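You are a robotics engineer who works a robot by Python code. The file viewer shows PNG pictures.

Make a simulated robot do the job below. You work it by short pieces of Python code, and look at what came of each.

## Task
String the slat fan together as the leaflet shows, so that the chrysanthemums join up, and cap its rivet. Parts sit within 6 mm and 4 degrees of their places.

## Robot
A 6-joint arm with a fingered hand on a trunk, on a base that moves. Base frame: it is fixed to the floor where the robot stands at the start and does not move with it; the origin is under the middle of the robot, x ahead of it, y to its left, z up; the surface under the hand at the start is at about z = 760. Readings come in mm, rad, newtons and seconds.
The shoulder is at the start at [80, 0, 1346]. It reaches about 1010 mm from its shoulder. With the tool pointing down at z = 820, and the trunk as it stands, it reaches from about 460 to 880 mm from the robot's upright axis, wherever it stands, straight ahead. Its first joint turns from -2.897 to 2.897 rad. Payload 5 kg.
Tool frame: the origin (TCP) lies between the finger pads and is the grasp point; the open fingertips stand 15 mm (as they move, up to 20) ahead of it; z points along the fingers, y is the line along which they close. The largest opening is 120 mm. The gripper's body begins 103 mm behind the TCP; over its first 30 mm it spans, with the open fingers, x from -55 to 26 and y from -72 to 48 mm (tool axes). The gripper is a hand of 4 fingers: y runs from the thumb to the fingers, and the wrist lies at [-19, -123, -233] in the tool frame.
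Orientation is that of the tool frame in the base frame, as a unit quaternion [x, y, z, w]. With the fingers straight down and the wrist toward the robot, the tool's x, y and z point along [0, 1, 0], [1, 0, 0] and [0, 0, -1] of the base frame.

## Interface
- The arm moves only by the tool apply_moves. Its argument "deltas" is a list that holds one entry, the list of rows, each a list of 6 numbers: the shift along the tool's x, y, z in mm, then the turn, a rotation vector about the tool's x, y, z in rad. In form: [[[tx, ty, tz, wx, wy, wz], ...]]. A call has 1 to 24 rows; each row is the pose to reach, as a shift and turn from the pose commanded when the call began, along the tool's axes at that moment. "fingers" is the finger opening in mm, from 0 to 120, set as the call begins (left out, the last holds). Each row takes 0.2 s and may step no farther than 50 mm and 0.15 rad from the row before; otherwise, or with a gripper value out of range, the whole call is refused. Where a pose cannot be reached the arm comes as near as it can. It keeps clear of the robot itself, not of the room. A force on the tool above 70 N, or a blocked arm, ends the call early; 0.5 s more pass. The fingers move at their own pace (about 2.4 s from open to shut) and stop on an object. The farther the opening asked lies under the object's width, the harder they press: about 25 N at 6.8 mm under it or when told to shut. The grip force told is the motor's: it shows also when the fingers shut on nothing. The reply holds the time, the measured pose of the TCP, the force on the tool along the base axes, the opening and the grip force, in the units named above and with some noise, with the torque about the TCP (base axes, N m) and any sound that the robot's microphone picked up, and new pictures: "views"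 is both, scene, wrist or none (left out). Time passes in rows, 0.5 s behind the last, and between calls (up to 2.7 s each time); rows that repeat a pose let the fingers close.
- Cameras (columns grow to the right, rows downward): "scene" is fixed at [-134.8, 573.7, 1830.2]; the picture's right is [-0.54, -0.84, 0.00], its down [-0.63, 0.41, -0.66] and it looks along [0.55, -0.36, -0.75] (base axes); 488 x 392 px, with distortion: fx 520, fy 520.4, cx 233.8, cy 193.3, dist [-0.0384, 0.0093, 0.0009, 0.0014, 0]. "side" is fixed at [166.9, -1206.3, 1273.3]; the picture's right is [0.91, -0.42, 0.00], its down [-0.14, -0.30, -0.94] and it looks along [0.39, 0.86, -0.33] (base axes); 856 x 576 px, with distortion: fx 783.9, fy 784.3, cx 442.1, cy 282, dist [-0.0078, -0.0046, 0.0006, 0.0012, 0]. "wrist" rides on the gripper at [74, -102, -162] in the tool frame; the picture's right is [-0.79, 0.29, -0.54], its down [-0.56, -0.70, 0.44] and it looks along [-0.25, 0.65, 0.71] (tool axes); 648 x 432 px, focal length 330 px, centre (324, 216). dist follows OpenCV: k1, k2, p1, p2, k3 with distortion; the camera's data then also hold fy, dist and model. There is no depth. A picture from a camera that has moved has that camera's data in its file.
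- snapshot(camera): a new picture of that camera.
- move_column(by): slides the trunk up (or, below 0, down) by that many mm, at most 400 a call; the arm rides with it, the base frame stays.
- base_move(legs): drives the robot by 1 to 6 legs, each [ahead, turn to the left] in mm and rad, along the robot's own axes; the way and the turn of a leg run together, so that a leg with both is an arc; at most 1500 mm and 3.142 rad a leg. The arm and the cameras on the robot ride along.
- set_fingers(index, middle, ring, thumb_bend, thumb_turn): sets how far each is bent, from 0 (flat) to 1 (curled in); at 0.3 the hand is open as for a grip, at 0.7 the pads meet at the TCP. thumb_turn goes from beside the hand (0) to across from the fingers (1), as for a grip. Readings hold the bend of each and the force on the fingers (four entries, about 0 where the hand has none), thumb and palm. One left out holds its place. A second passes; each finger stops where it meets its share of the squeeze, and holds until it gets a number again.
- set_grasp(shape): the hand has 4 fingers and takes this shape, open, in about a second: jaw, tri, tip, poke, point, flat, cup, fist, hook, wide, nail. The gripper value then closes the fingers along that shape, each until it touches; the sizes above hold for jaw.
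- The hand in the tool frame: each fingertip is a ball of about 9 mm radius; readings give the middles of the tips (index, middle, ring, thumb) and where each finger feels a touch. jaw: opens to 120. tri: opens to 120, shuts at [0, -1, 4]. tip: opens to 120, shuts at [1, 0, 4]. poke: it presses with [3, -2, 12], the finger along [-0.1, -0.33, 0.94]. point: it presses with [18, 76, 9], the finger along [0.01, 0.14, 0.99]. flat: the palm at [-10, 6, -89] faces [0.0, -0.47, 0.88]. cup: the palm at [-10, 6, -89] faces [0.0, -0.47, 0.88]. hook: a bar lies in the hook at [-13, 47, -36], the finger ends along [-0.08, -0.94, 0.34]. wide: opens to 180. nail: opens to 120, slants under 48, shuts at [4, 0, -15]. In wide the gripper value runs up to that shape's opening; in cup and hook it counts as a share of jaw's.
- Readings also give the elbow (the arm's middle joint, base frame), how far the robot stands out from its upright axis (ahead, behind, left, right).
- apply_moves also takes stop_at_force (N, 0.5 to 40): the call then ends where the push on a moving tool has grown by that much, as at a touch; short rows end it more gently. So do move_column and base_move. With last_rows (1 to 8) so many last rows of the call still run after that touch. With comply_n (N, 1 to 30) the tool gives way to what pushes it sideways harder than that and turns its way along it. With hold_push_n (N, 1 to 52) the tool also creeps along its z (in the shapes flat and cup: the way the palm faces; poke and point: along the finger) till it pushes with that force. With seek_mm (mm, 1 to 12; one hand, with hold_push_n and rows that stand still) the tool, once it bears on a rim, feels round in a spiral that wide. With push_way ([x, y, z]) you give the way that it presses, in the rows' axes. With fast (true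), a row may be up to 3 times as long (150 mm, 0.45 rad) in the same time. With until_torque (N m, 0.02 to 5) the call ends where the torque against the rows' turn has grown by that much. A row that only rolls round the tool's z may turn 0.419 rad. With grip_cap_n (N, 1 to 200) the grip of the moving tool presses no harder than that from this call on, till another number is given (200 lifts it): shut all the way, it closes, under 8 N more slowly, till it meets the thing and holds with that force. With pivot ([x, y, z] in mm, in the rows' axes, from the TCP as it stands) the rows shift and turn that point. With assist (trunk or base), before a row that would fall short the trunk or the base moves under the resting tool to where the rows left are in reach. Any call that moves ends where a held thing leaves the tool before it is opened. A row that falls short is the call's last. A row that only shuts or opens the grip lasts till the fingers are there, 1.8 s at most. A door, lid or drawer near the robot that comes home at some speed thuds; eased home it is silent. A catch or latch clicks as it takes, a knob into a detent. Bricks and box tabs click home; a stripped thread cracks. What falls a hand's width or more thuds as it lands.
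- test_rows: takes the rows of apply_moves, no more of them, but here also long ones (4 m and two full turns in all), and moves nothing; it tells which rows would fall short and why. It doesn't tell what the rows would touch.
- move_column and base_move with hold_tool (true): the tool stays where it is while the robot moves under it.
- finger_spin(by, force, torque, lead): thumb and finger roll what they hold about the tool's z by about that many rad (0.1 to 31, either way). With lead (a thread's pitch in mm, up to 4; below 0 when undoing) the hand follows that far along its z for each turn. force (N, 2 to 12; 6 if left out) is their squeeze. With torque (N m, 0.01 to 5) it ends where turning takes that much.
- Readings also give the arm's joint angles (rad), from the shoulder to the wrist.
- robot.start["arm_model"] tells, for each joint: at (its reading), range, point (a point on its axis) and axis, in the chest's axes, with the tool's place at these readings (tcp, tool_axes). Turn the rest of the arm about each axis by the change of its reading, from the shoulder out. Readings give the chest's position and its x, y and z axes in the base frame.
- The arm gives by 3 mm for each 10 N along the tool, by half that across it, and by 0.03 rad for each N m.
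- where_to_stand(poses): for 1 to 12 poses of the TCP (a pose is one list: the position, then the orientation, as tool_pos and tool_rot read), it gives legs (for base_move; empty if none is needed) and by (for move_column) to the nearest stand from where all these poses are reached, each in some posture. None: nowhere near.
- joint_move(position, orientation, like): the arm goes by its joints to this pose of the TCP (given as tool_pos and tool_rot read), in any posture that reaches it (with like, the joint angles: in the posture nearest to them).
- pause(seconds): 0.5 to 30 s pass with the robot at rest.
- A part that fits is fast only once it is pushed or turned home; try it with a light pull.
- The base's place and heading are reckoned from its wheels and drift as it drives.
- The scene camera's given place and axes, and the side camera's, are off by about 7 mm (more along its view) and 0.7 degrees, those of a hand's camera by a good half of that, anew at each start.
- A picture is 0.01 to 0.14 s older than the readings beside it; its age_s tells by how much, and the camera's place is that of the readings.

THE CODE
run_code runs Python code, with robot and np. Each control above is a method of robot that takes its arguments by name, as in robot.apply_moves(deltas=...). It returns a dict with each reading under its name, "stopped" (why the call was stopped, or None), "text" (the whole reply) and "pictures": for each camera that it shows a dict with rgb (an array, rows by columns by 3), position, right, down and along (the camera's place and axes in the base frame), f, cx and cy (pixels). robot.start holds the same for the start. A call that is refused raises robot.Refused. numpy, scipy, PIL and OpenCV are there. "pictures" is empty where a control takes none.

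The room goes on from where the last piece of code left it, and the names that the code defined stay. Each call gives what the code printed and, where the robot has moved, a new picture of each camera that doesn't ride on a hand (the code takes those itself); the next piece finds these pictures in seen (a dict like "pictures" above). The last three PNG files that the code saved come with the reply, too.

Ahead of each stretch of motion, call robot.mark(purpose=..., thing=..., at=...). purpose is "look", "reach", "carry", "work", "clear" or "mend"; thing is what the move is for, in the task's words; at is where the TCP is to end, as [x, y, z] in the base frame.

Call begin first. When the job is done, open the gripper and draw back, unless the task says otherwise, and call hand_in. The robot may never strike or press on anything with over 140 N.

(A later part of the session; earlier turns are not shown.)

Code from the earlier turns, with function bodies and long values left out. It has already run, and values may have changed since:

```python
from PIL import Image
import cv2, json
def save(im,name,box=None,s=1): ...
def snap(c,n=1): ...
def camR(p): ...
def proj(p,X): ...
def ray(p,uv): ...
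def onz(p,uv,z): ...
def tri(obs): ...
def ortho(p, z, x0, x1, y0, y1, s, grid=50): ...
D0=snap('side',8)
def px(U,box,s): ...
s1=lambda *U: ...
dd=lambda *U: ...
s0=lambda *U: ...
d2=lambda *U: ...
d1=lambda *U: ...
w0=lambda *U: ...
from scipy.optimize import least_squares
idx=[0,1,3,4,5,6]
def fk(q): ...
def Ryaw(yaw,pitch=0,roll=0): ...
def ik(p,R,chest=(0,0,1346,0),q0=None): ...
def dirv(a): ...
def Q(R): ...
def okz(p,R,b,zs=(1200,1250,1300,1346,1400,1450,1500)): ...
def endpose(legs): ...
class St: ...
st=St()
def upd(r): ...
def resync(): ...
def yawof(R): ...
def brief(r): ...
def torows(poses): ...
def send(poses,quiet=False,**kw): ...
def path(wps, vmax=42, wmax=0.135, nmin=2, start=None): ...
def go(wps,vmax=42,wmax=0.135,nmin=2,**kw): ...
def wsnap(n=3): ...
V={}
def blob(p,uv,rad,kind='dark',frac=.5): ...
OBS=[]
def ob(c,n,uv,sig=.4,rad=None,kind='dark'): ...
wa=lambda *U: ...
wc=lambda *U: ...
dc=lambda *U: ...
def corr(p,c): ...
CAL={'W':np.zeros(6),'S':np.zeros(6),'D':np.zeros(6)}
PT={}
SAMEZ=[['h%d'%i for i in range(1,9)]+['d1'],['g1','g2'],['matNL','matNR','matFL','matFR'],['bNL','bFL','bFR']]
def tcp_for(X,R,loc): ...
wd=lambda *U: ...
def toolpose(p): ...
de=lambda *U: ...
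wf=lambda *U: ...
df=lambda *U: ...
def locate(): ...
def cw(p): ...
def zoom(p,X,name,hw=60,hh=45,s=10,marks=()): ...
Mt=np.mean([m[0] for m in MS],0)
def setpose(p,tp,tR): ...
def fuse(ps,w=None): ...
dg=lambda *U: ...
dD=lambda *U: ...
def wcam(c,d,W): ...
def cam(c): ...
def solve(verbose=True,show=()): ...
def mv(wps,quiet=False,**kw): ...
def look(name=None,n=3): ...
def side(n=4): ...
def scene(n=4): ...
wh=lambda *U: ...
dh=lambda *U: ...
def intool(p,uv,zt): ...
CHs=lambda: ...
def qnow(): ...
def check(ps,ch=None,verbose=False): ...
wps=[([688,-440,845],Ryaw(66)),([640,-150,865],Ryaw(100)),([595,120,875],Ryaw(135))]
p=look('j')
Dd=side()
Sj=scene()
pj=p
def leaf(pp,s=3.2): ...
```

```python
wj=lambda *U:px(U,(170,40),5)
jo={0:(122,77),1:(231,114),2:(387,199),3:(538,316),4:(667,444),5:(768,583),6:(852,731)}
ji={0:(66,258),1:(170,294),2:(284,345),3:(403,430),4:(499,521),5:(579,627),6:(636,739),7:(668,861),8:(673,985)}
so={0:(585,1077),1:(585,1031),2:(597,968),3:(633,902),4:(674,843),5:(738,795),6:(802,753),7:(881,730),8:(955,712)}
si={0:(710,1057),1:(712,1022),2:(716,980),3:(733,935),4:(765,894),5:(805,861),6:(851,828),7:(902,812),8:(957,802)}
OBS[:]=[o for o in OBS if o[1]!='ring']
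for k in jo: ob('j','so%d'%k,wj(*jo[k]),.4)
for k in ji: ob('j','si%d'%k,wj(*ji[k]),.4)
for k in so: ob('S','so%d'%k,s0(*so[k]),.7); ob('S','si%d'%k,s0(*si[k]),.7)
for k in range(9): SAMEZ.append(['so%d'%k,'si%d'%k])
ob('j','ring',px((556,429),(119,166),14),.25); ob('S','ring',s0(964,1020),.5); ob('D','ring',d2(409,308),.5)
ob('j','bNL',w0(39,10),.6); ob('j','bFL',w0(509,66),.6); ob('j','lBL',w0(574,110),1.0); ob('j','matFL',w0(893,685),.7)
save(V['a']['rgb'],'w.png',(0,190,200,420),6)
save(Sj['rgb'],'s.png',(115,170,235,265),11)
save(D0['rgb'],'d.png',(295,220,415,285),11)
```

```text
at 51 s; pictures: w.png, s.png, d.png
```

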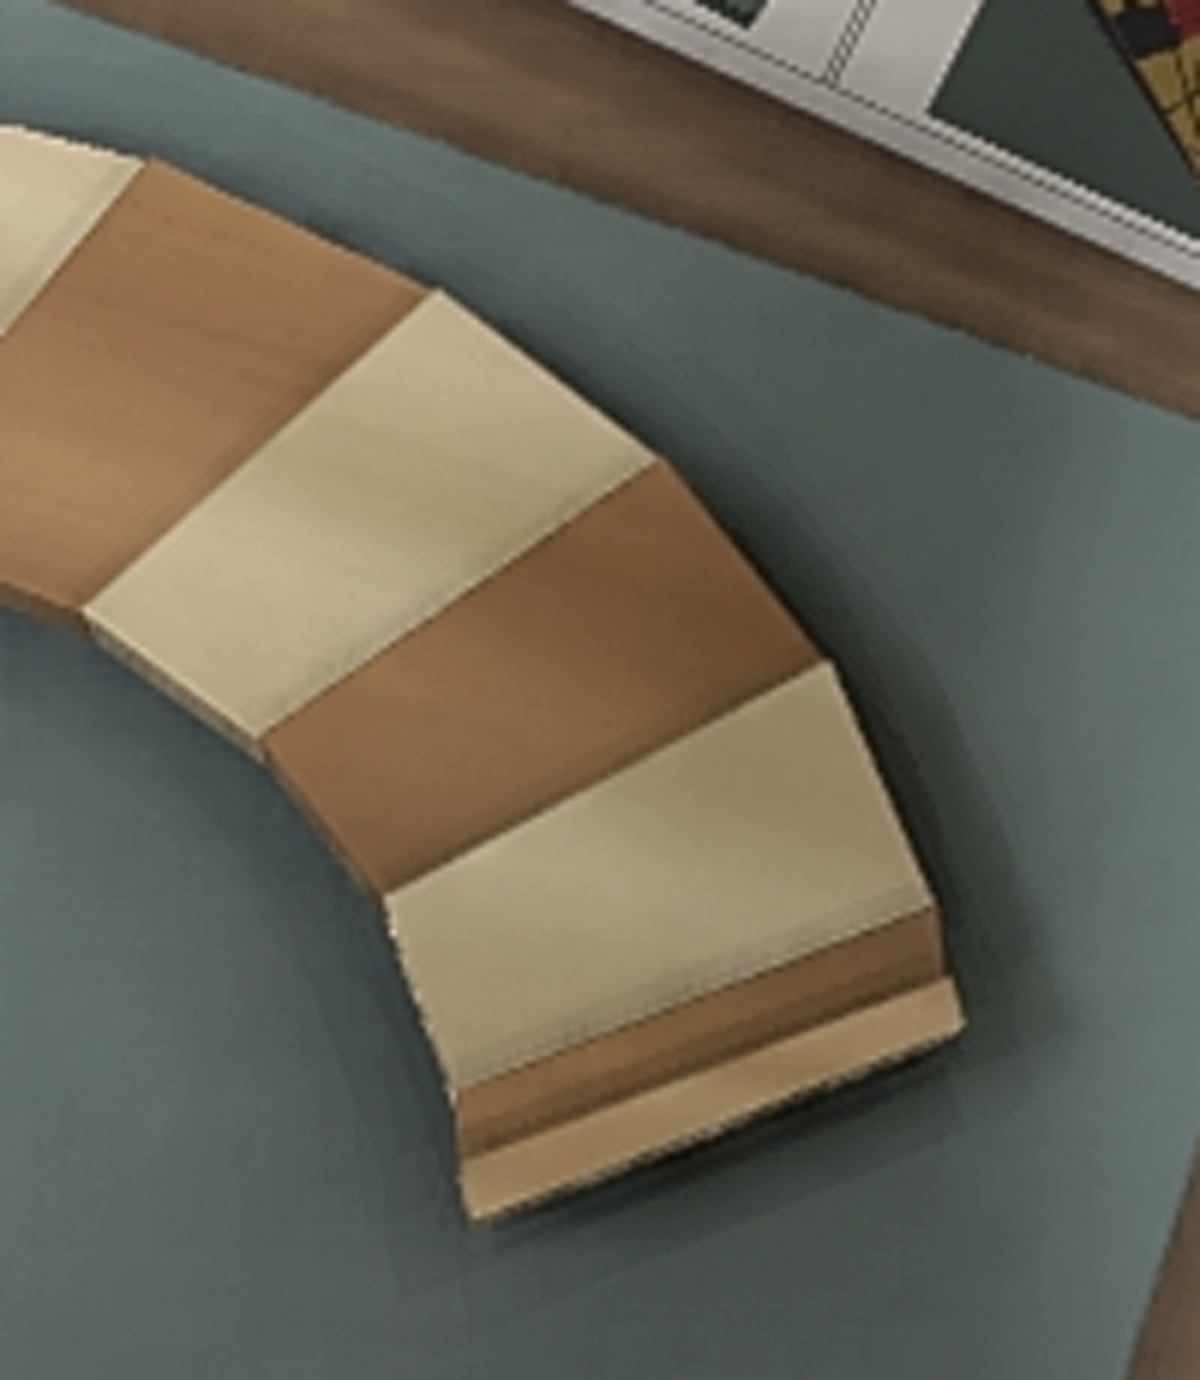

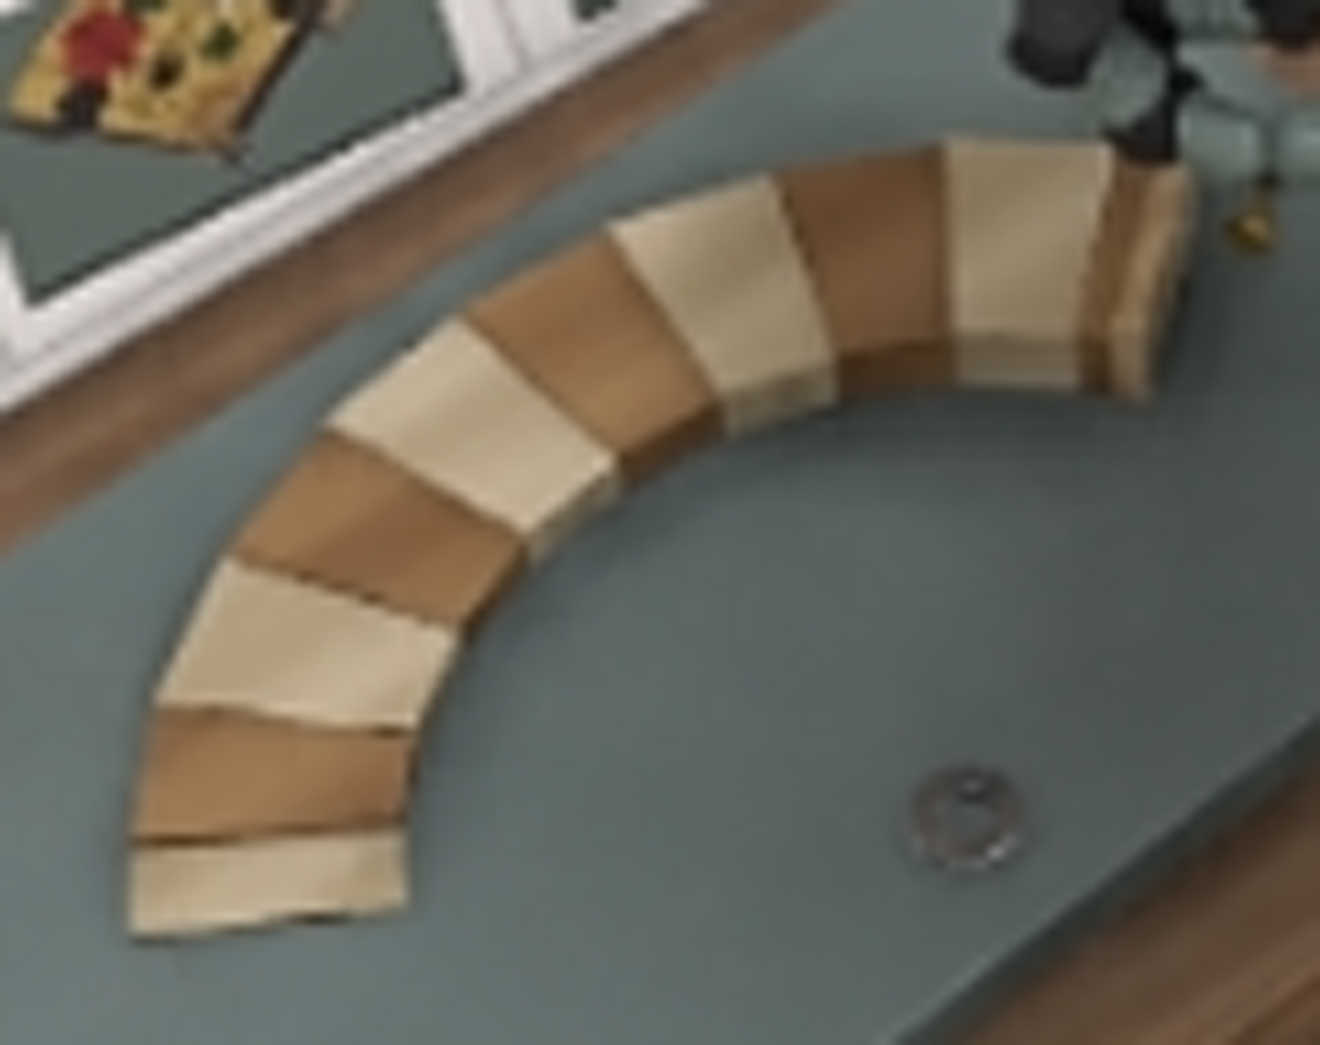

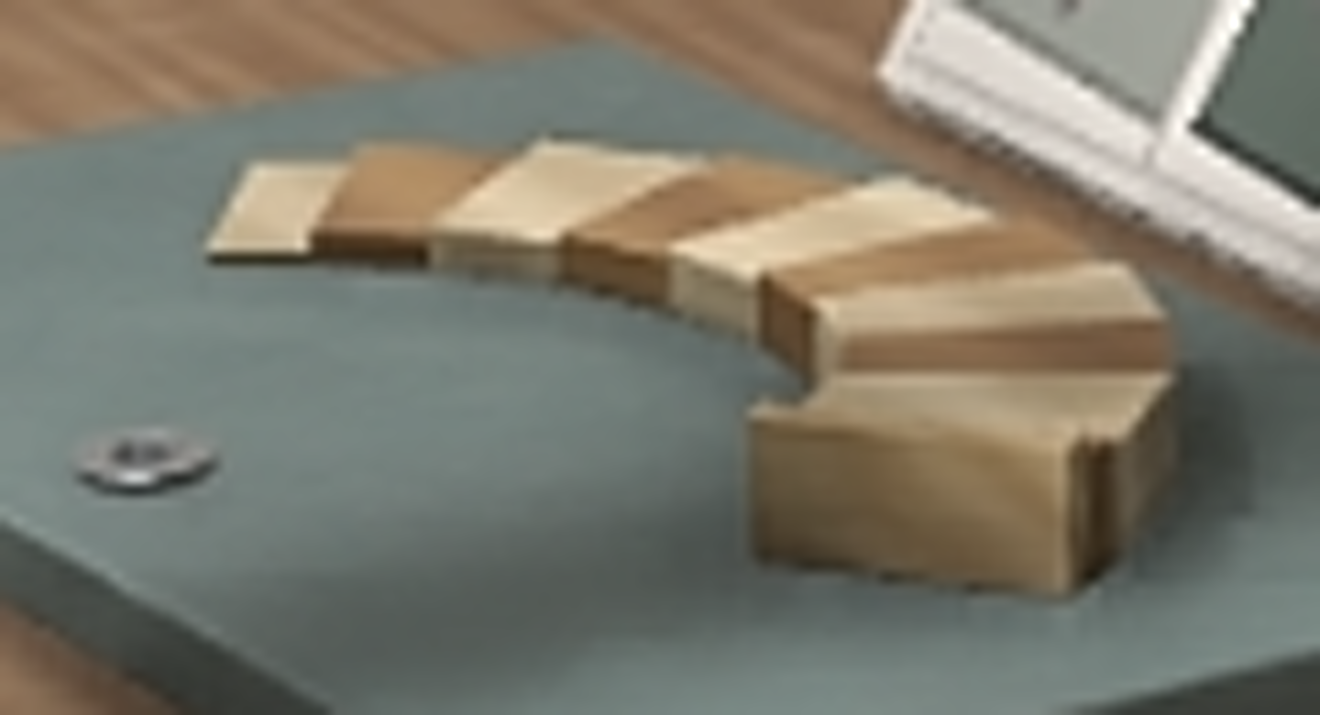

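```python
wa2=lambda *U:px(U,(0,190),6); ds=lambda *U:px(U,(295,220),11); ss=lambda *U:px(U,(115,170),11)
for n,u in dict(so5=(151,158),so6=(439,288),si6=(80,609),so7=(660,459),si7=(260,738),so8=(830,659),si8=(385,896),so9=(936,907),si9=(456,1094),so10=(950,976),si10=(460,1160),so11=(966,1025),si11=(472,1222)).items(): ob('a',n,wa2(*u),.4)
for n,u in dict(so0=(250,163),si0=(204,253),so1=(357,146),si1=(312,230),so2=(540,141),si2=(432,234),si3=(565,236),si4=(672,250),si5=(762,272),si11=(750,415),so11=(1070,441)).items(): ob('D',n,ds(*u),.5)
for n,u in dict(si10=(612,1165),si11=(625,1186)).items(): ob('j',n,wj(*u),.8)
for n,u in dict(so9=(1116,148),si9=(1080,330),si10=(1116,325)).items(): ob('S',n,ss(*u),.8)
OBS[:]=[o for o in OBS if not(o[0]=='j' and o[1]=='si10')]
SAMEZ.append(['so9','si9']); SAMEZ.append(['so10','si10','so11','si11'])
solve(False,show=('ring','bNL','bFL','bFR','h1','g1'))
C=PT['ring'].copy()
for k in range(12):
    a,b=PT['si%d'%k]-C,PT['so%d'%k]-C; d=b-a
    print(k,'z %.1f'%(a[2]+C[2]),'r %.1f %.1f'%(np.hypot(*a[:2]),np.hypot(*b[:2])),'ang %.1f %.1f'%(np.degrees(np.arctan2(a[1],a[0])),np.degrees(np.arctan2(b[1],b[0]))),'edge dir %.1f'%np.degrees(np.arctan2(d[1],d[0])))
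jc=cam('j')
for u in [(304,400),(803,455),(556,233),(560,632),(433,410),(682,445)]: X=onz(jc,px(u,(119,166),14),C[2]); print(np.linalg.norm(X-C).round(2),end=' ')
save(ortho(jc,C[2],C[0]-20,C[0]+20,C[1]-20,C[1]+20,20,5),'o.png')
save(ortho(cam('b'),778.3,590,860,-280,0,4.5,10),'o2.png')
```

```text
cost 45.3 n 249
{'W': array([ 1.7, -0.1, -4.5,  3.5,  4. , -1.2]), 'S': array([ 7.3, -9.6,  3.5,  8.5,  9.7,  3.8]), 'D': array([-3. ,  4. , -8.5,  9.1, -2.5, -3.3])} sdW [0.7 0.6 0.6 2.1 2.3 1.8]
{'a': [0.1, -0.6, -0.3, -0.9, 0.0, -0.0], 'b': [-0.2, 0.2, -0.1, 0.2, 0.4, 0.2], 'c': [0.2, -0.4, -0.2, -0.4, 0.2, 0.4], 'd': [-0.2, 0.2, 1.2, 0.5, -0.3, 0.8], 'e': [-0.4, 0.1, -0.0, 0.0, 0.1, -0.1], 'f': [0.6, -0.3, -0.0, -0.2, -0.1, -1.3], 'g': [-0.0, 0.3, -0.2, 0.2, 0.0, -0.4], 'h': [-0.0, -0.1, -0.0, -0.0, -0.1, 0.2], 'j': [0.1, 0.1, -0.1, 0.2, 0.1, 0.1]}
bFL [706.7 479.  779.6] [1.7 1.9 1.2] [('S', [-0.1, 0.3]), ('D', [0.7, 0.3]), ('j', [-0.2, 0.0])]
bFR [785.9  77.7 779.6] [1.2 1.1 1.2] [('S', [0.6, 0.0]), ('D', [-0.1, -0.5]), ('a', [-0.0, -0.2])]
bNL [468.7 431.  779.6] [1.3 1.6 1.2] [('S', [-0.4, -0.3]), ('D', [0.1, -0.2]), ('j', [-0.1, 0.1])]
g1 [ 659.1 -432.1  779.7] [0.4 0.5 0.6] [('S', [0.2, 0.4]), ('D', [0.0, 0.1]), ('c', [0.1, 0.0]), ('d', [0.1, -0.1]), ('f', [-0.1, -0.2]), ('g', [-0.2, 0.1])]
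h1 [ 624.5 -241.8  778.4] [0.6 0.9 0.6] [('S', [-0.0, -0.3]), ('D', [-0.1, 0.0])]
ring [538.7 237.4 783.4] [0.9 1.  1.3] [('j', [0.0, -0.0]), ('S', [0.1, 0.2]), ('D', [-0.1, -0.0])]
0 z 783.4 r 125.2 185.2 ang 68.6 67.7 edge dir 66.0
1 z 787.7 r 123.6 185.0 ang 59.4 60.7 edge dir 63.4
2 z 789.3 r 126.0 186.7 ang 48.6 49.3 edge dir 50.8
3 z 791.0 r 126.6 186.0 ang 35.4 36.3 edge dir 38.1
4 z 792.6 r 127.2 186.8 ang 22.9 23.2 edge dir 24.0
5 z 793.9 r 127.9 187.1 ang 9.9 10.3 edge dir 11.3
6 z 797.7 r 126.4 186.7 ang -3.2 -2.8 edge dir -1.8
7 z 799.6 r 126.5 186.2 ang -16.4 -15.9 edge dir -14.8
8 z 801.6 r 126.6 187.2 ang -29.2 -28.8 edge dir -27.9
9 z 802.9 r 126.5 186.9 ang -42.4 -41.9 edge dir -40.9
Traceback (most recent call last):
  File "code31", line 12, in <module>
    a,b=PT['si%d'%k]-C,PT['so%d'%k]-C; d=b-a
                       ~~^^^^^^^^^^
KeyError: 'so10'
at 51 s; pictures: none, as the robot has not moved
```

```python
for n,u in dict(so10=(950,976),si10=(460,1160),so11=(966,1025),si11=(472,1222)).items():
    a=onz(cam('a'),wa2(*u),PT['si11'][2])-C; print(n,(a[2]+C[2]).round(1),np.hypot(*a[:2]).round(1),np.degrees(np.arctan2(a[1],a[0])).round(1))
jc=cam('j')
for u in [(304,400),(803,455),(556,233),(560,632),(433,410),(682,445)]: X=onz(jc,px(u,(119,166),14),C[2]); print(np.linalg.norm(X-C).round(2),end=' ')
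save(ortho(jc,C[2],C[0]-20,C[0]+20,C[1]-20,C[1]+20,20,5),'o.png')
save(ortho(cam('b'),778.4,590,860,-280,0,4.5,10),'o2.png')
```

```text
so10 808.6 185.5 -45.3
si10 808.6 125.8 -46.4
so11 808.6 186.4 -47.6
si11 808.6 126.5 -50.0
12.9 13.33 13.33 13.25 6.41 6.7
at 51 s; pictures: o.png, o2.png
```

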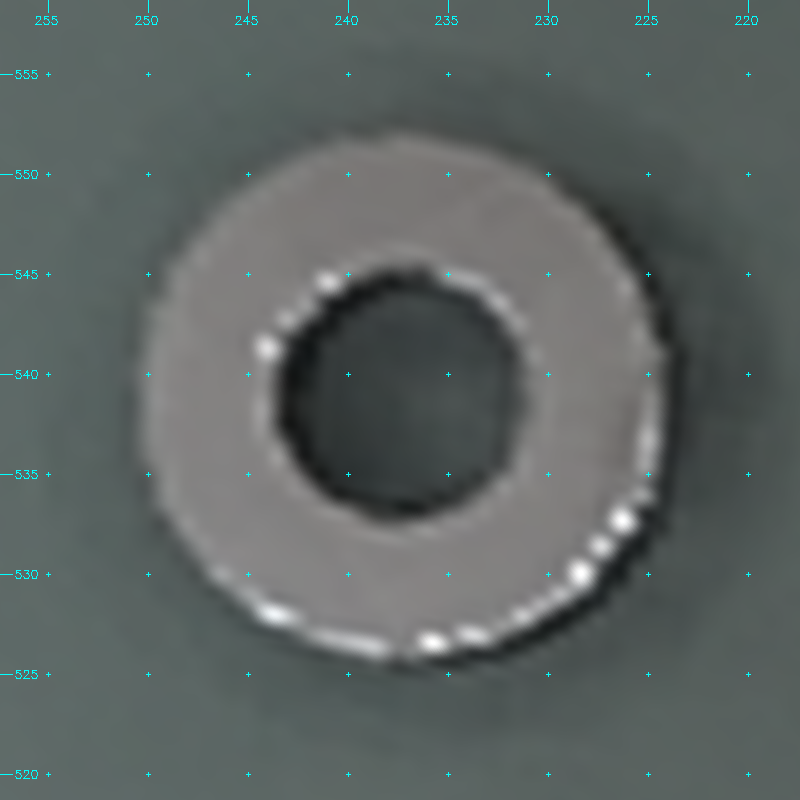

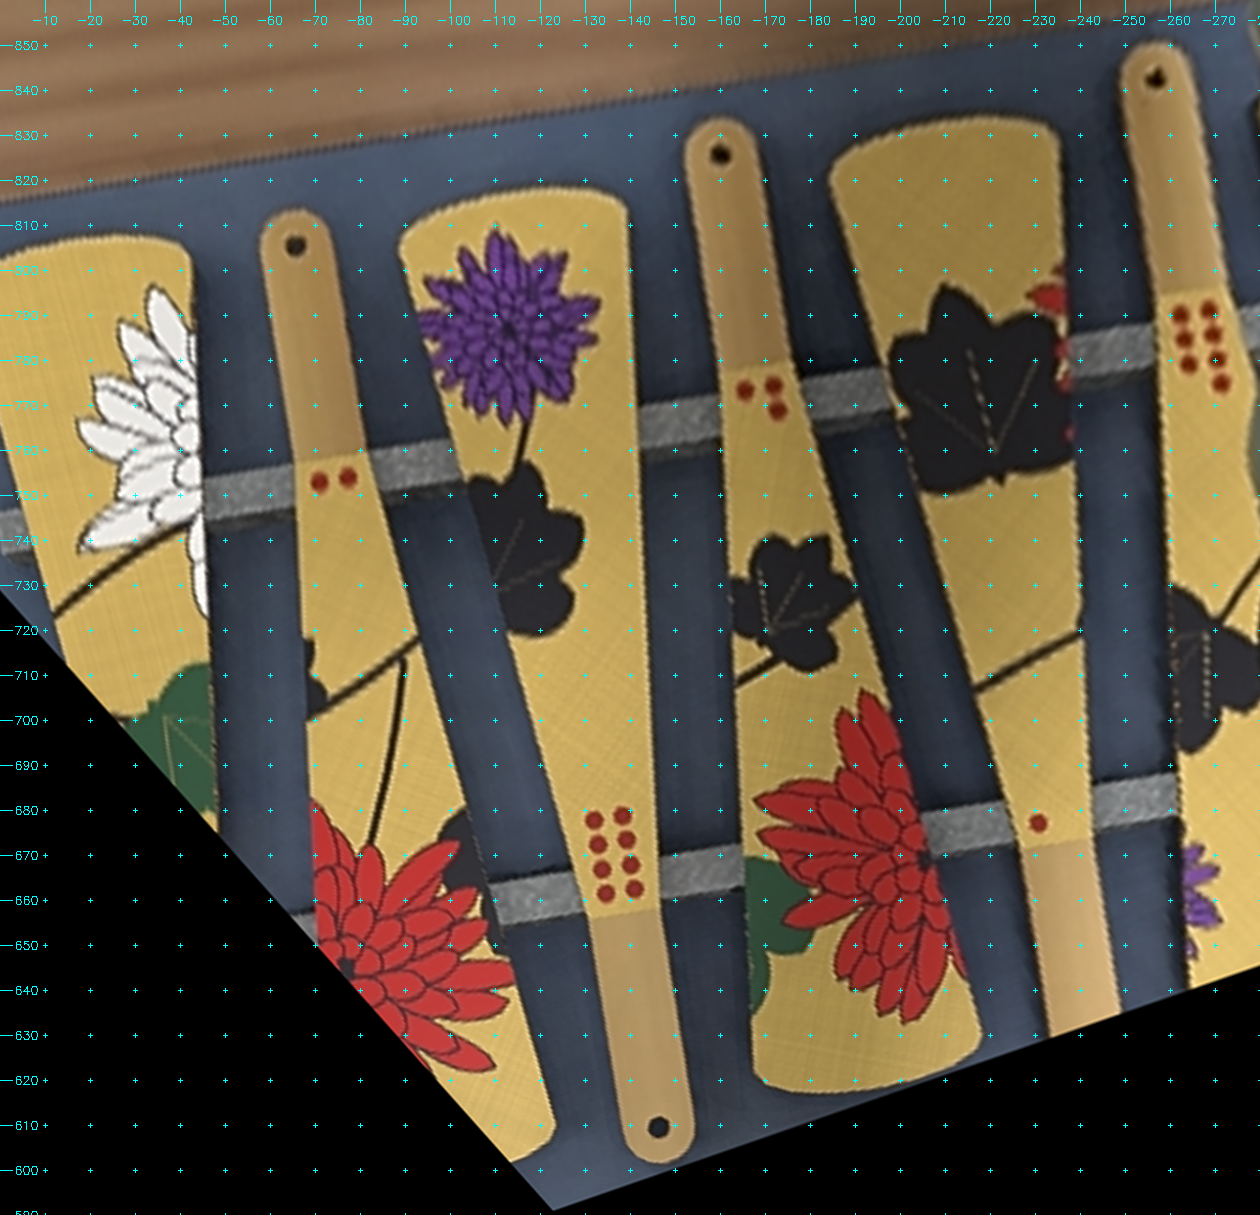

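```python
from scipy.spatial import ConvexHull
def toolcam():
    return corr(setpose(V['j'],np.zeros(3),np.eye(3)),CAL['W'])
def circ(c,a,r,n=60):
    a=a/np.linalg.norm(a); u=np.cross(a,[.1,.2,1.]); u/=np.linalg.norm(u); v=np.cross(a,u); t=np.linspace(0,2*np.pi,n,endpoint=False)
    return c+r*(np.cos(t)[:,None]*u+np.sin(t)[:,None]*v)
def hulld(P,pts):
    e=ConvexHull(P).equations; return (pts@e[:,:2].T+e[:,2]).max(1)
TC=toolcam()
def fitriv(hp,sp,x0=None,extra=None):
    def f(x):
        B=x[:3]; a=np.array([-1,x[3],x[4]]); a/=np.linalg.norm(a)
        r1=hulld(proj(TC,np.r_[circ(B,a,x[5]),circ(B+a*x[6],a,x[5])]),hp)/.25
        r2=hulld(proj(TC,np.r_[circ(B-a*5,a,x[7]),circ(B+a*30,a,x[7])]),sp)/.25
        G=B+a*(B[0]-4)/-a[0]
        return np.r_[r1,r2,(G[1]+1.4)/.6,(G[2]+8.3)/.8,(x[6]-3)/.5,(x[7]-2)/.3,(x[5]-6.1)/.5]
    s=least_squares(f,x0 if x0 is not None else [26,-1,-8,0,0,6,3,2]); print(s.x.round(2),np.sqrt(np.diag(np.linalg.inv(s.jac.T@s.jac))).round(2),s.cost.round(1)); return s.x
wi=lambda L_:np.array([px(u,(270,229),10) for u in L_])
xr=fitriv(wi([(305,221),(327,229),(346,262),(280,401),(245,418),(222,408),(210,380),(220,335),(250,278),(280,240)]),wi([(335,324),(400,355),(465,389),(315,373),(380,405),(455,446)]))
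B=xr[:3]; a=np.array([-1,xr[3],xr[4]]); a/=np.linalg.norm(a); print(np.degrees(np.arctan(xr[3:5])))
def drawriv(p,B,a,name,X=None,hw=40,hh=32,s=14,more=()):
    m=list(circ(B,a,xr[5],24))+list(circ(B+a*xr[6],a,xr[5],24))+[B+a*t for t in (3,10,17,24,33)]+list(more)
    X=B+8*a if X is None else X
    c=np.round(proj(p,X)).astype(int); x0,y0=c[0]-hw,c[1]-hh
    im=cv2.resize(p['rgb'][y0:y0+2*hh,x0:x0+2*hw],None,fx=s,fy=s,interpolation=cv2.INTER_CUBIC)
    for q in m:
        u=(proj(p,q)-[x0,y0]+.5)*s-.5; cv2.circle(im,tuple(int(round(v)) for v in u),1,(0,255,255),-1)
    Image.fromarray(im).save(name); print(name,(x0,y0),s)
jc=cam('j'); drawriv(jc,jc['P']+jc['RR']@B,jc['RR']@a,'w.png')
drawriv(Dd,jc['P']+jc['RR']@B,jc['RR']@a,'d.png',hw=20,hh=16,s=24); drawriv(corr(snap('scene',6),CAL['S']),jc['P']+jc['RR']@B,jc['RR']@a,'s.png',hw=16,hh=14,s=28)
```

```text
[25.01 -1.96 -7.9   0.06 -0.05  5.91  2.43  1.58] [0.21 0.62 1.   0.02 0.04 0.08 0.37 0.06] 5.7
[ 3.5255091  -3.10507977]
w.png (np.int64(267), np.int64(234)) 14
d.png (np.int64(323), np.int64(207)) 24
s.png (np.int64(213), np.int64(174)) 28
at 51 s; pictures: w.png, d.png, s.png
```

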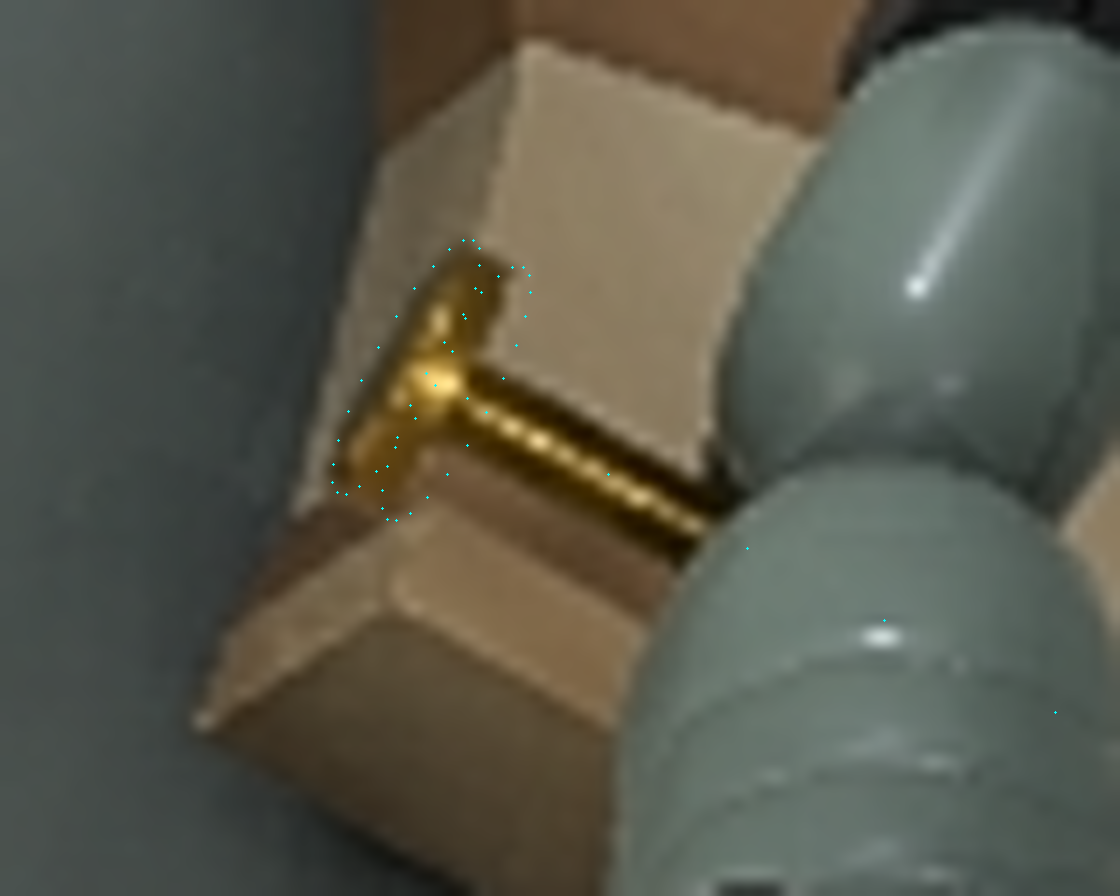

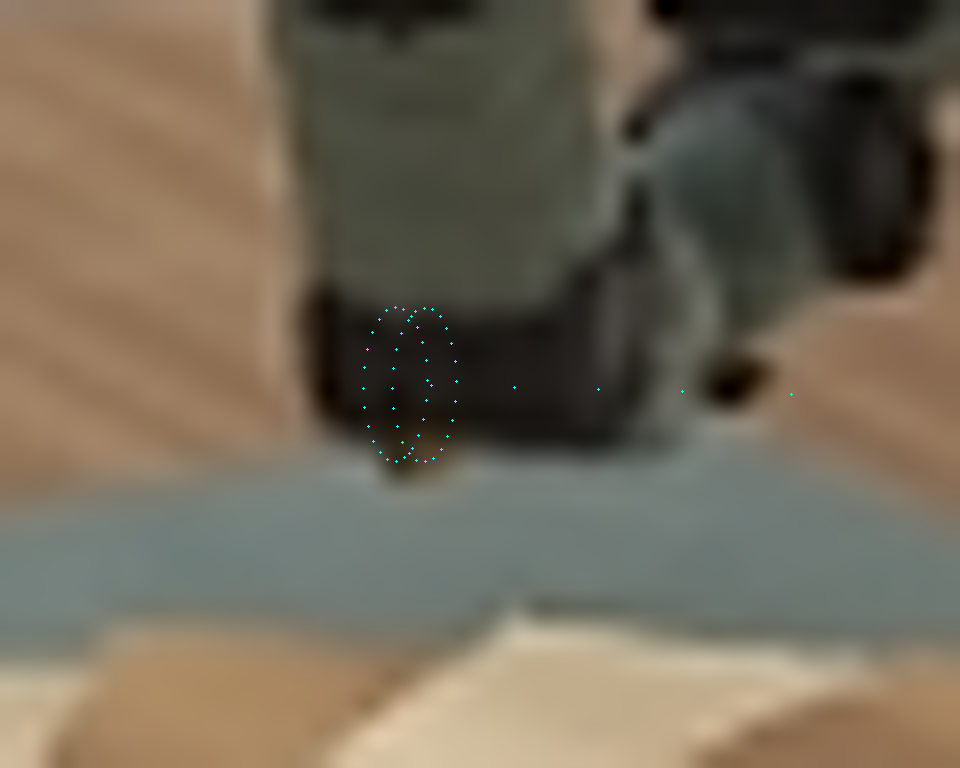

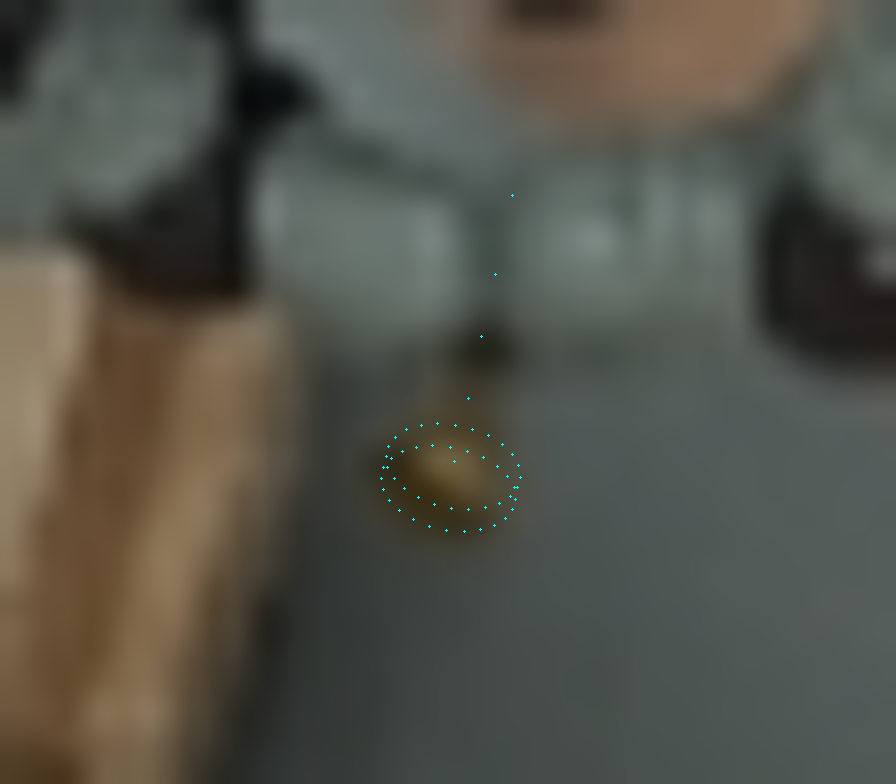

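```python
wq=lambda L_:np.array([px(u,(267,234),14) for u in L_])
xr=fitriv(wq([(466,243),(490,250),(514,272),(502,330),(415,480),(392,516),(360,505),(335,485),(340,440),(375,365),(415,295)]),wq([(510,372),(600,418),(700,470),(470,432),(560,484),(660,538)]))
B=xr[:3]; a=np.array([-1,xr[3],xr[4]]); a/=np.linalg.norm(a); print(np.degrees(np.arctan(xr[3:5])))
drawriv(jc,jc['P']+jc['RR']@B,jc['RR']@a,'w.png')
drawriv(Dd,jc['P']+jc['RR']@B,jc['RR']@a,'d.png',hw=20,hh=16,s=20)
Rp=Ryaw(180,-68)
tp_=tcp_for(C+[-2,0,22],Rp,B); print(tp_,Rp@a)
wps=[([572,190,862],Ryaw(160,-25)),(tp_+[0,-5,22],Ryaw(177,-58)),(tp_,Rp)]
ps=path(wps,wmax=.11); o=check(ps,verbose=True)
for P_,R_ in ps: print((P_+R_@Mt).round(),(P_+R_@B).round(),(P_+R_@np.array([-19,-123,-233])).round())
```

```text
[24.86 -0.36 -5.43  0.   -0.19  5.88  2.84  1.61] [0.2  0.56 0.87 0.02 0.03 0.08 0.31 0.06] 10.0
[  0.04955588 -10.74946467]
w.png (np.int64(267), np.int64(233)) 14
d.png (np.int64(323), np.int64(207)) 20
[551.05264562 237.7773139  826.42973334] [1.95099415e-01 8.49735824e-04 9.80783104e-01]
[[-0.67 -0.07  2.27  0.1  -1.56 -0.19  0.  ]
 [-0.73 -0.07  2.26  0.06 -1.53 -0.23  0.  ]
 [-0.8  -0.07  2.25  0.01 -1.5  -0.28  0.  ]
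 [-0.86 -0.07  2.24 -0.04 -1.46 -0.33  0.  ]
 [-0.91 -0.08  2.23 -0.08 -1.43 -0.39  0.  ]
 [-0.97 -0.08  2.21 -0.13 -1.39 -0.45  0.  ]
 [-1.02 -0.1   2.2  -0.19 -1.33 -0.49  0.  ]
 [-1.09 -0.12  2.19 -0.27 -1.25 -0.5   0.  ]
 [-1.15 -0.15  2.17 -0.35 -1.17 -0.5   0.  ]
 [-1.21 -0.17  2.14 -0.44 -1.09 -0.5   0.  ]
 [-1.25 -0.2   2.11 -0.53 -1.01 -0.5   0.  ]
 [-1.29 -0.22  2.08 -0.62 -0.92 -0.49  0.  ]
 [-1.32 -0.24  2.02 -0.74 -0.83 -0.44  0.  ]
 [-1.34 -0.25  1.95 -0.89 -0.74 -0.35  0.  ]
 [-1.35 -0.26  1.91 -0.97 -0.7  -0.29  0.  ]]
max err 0.0 qmin [-1.35 -0.26  1.91 -0.97 -1.56 -0.5 ] qmax [-0.67 -0.07  2.27  0.1  -0.7  -0.19]
[ 465.  105. 1033.] [575. 143. 879.] [ 517.   27. 1107.]
[ 455.  114. 1025.] [570. 153. 875.] [ 507.   41. 1104.]
[ 443.  123. 1015.] [565. 165. 871.] [ 495.   58. 1100.]
[ 432.  131. 1005.] [560. 176. 867.] [ 483.   73. 1095.]
[422. 136. 994.] [555. 186. 863.] [ 471.   86. 1090.]
[413. 140. 983.] [551. 194. 859.] [ 459.   97. 1084.]
[403. 142. 969.] [547. 202. 854.] [ 444.  106. 1075.]
[392. 145. 953.] [543. 209. 850.] [ 424.  112. 1063.]
[382. 146. 936.] [539. 216. 846.] [ 405.  117. 1049.]
[375. 146. 918.] [535. 223. 842.] [ 388.  120. 1034.]
[370. 145. 900.] [533. 228. 838.] [ 373.  121. 1017.]
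[368. 142. 881.] [533. 232. 833.] [362. 121. 998.]
[370. 139. 858.] [534. 235. 825.] [352. 119. 974.]
[371. 137. 832.] [536. 237. 812.] [345. 116. 946.]
[373. 136. 818.] [537. 237. 805.] [342. 115. 931.]
at 51 s; pictures: w.png, d.png
```

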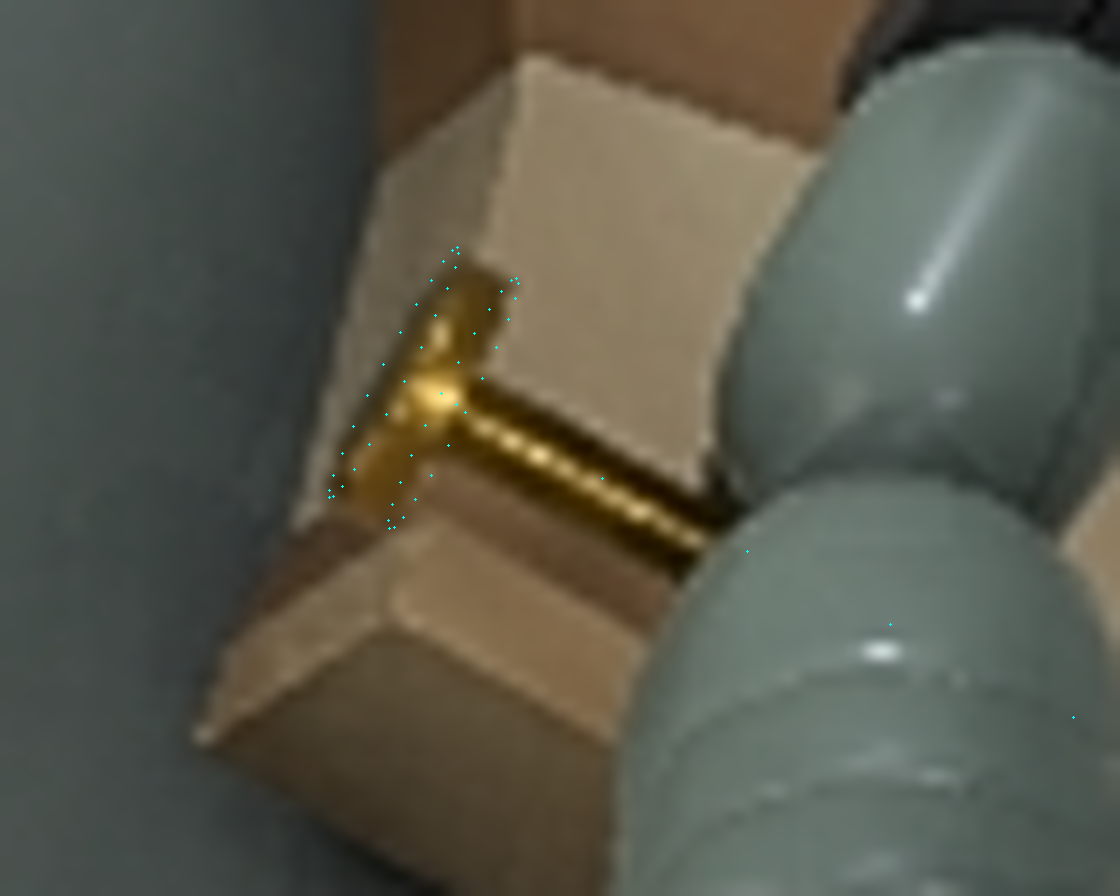

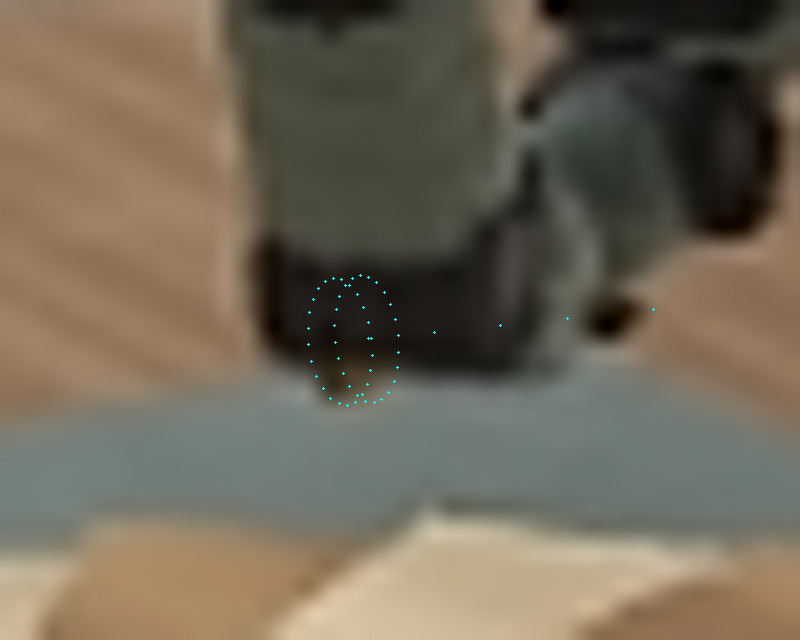

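```python
robot.mark(purpose='carry',thing='rivet',at=tp_.tolist())
mv(wps,wmax=.11)
p=look('k'); Dd=side(6); Sk=scene(6)
save(p['rgb'],'w0.png',None,2)
Bw=p['P']+p['RR']@B; aw=p['RR']@a
drawriv(p,Bw,aw,'w.png',X=Bw-[0,0,5],hw=55,hh=50,s=10,more=circ(C,np.array([0,0,1.]),13,24))
drawriv(Dd,Bw,aw,'d.png',X=Bw,hw=24,hh=24,s=20,more=circ(C,np.array([0,0,1.]),13,24))
```

```text
t 54.9 pos [552.0, 238.6, 828.8] yaw 179.49 z-axis [ 0.9271 -0.0022 -0.3749] F [0.1, 0.3, -0.8] w 0.4 gf 4.5 ff [4.0, 0.0, 0.0, 0.1, 4.2, 0.0] stop None chestz 1345.3 q [-1.351, -0.26, 0.0, 1.915, -0.977, -0.707, -0.284]
    touch: [[1.7, 0.0, -8.0], -, -, [2.6, -3.2, -10.1]]
    joints allow a turn about the tool's z of: [2.618, -2.443]
   cmd [551.1 237.8 826.4] read-cmd [0.9 0.8 2.4]
w.png (np.int64(232), np.int64(206)) 10
d.png (np.int64(282), np.int64(226)) 20
at 55 s; pictures: scene, side, w0.png, w.png, d.png
```

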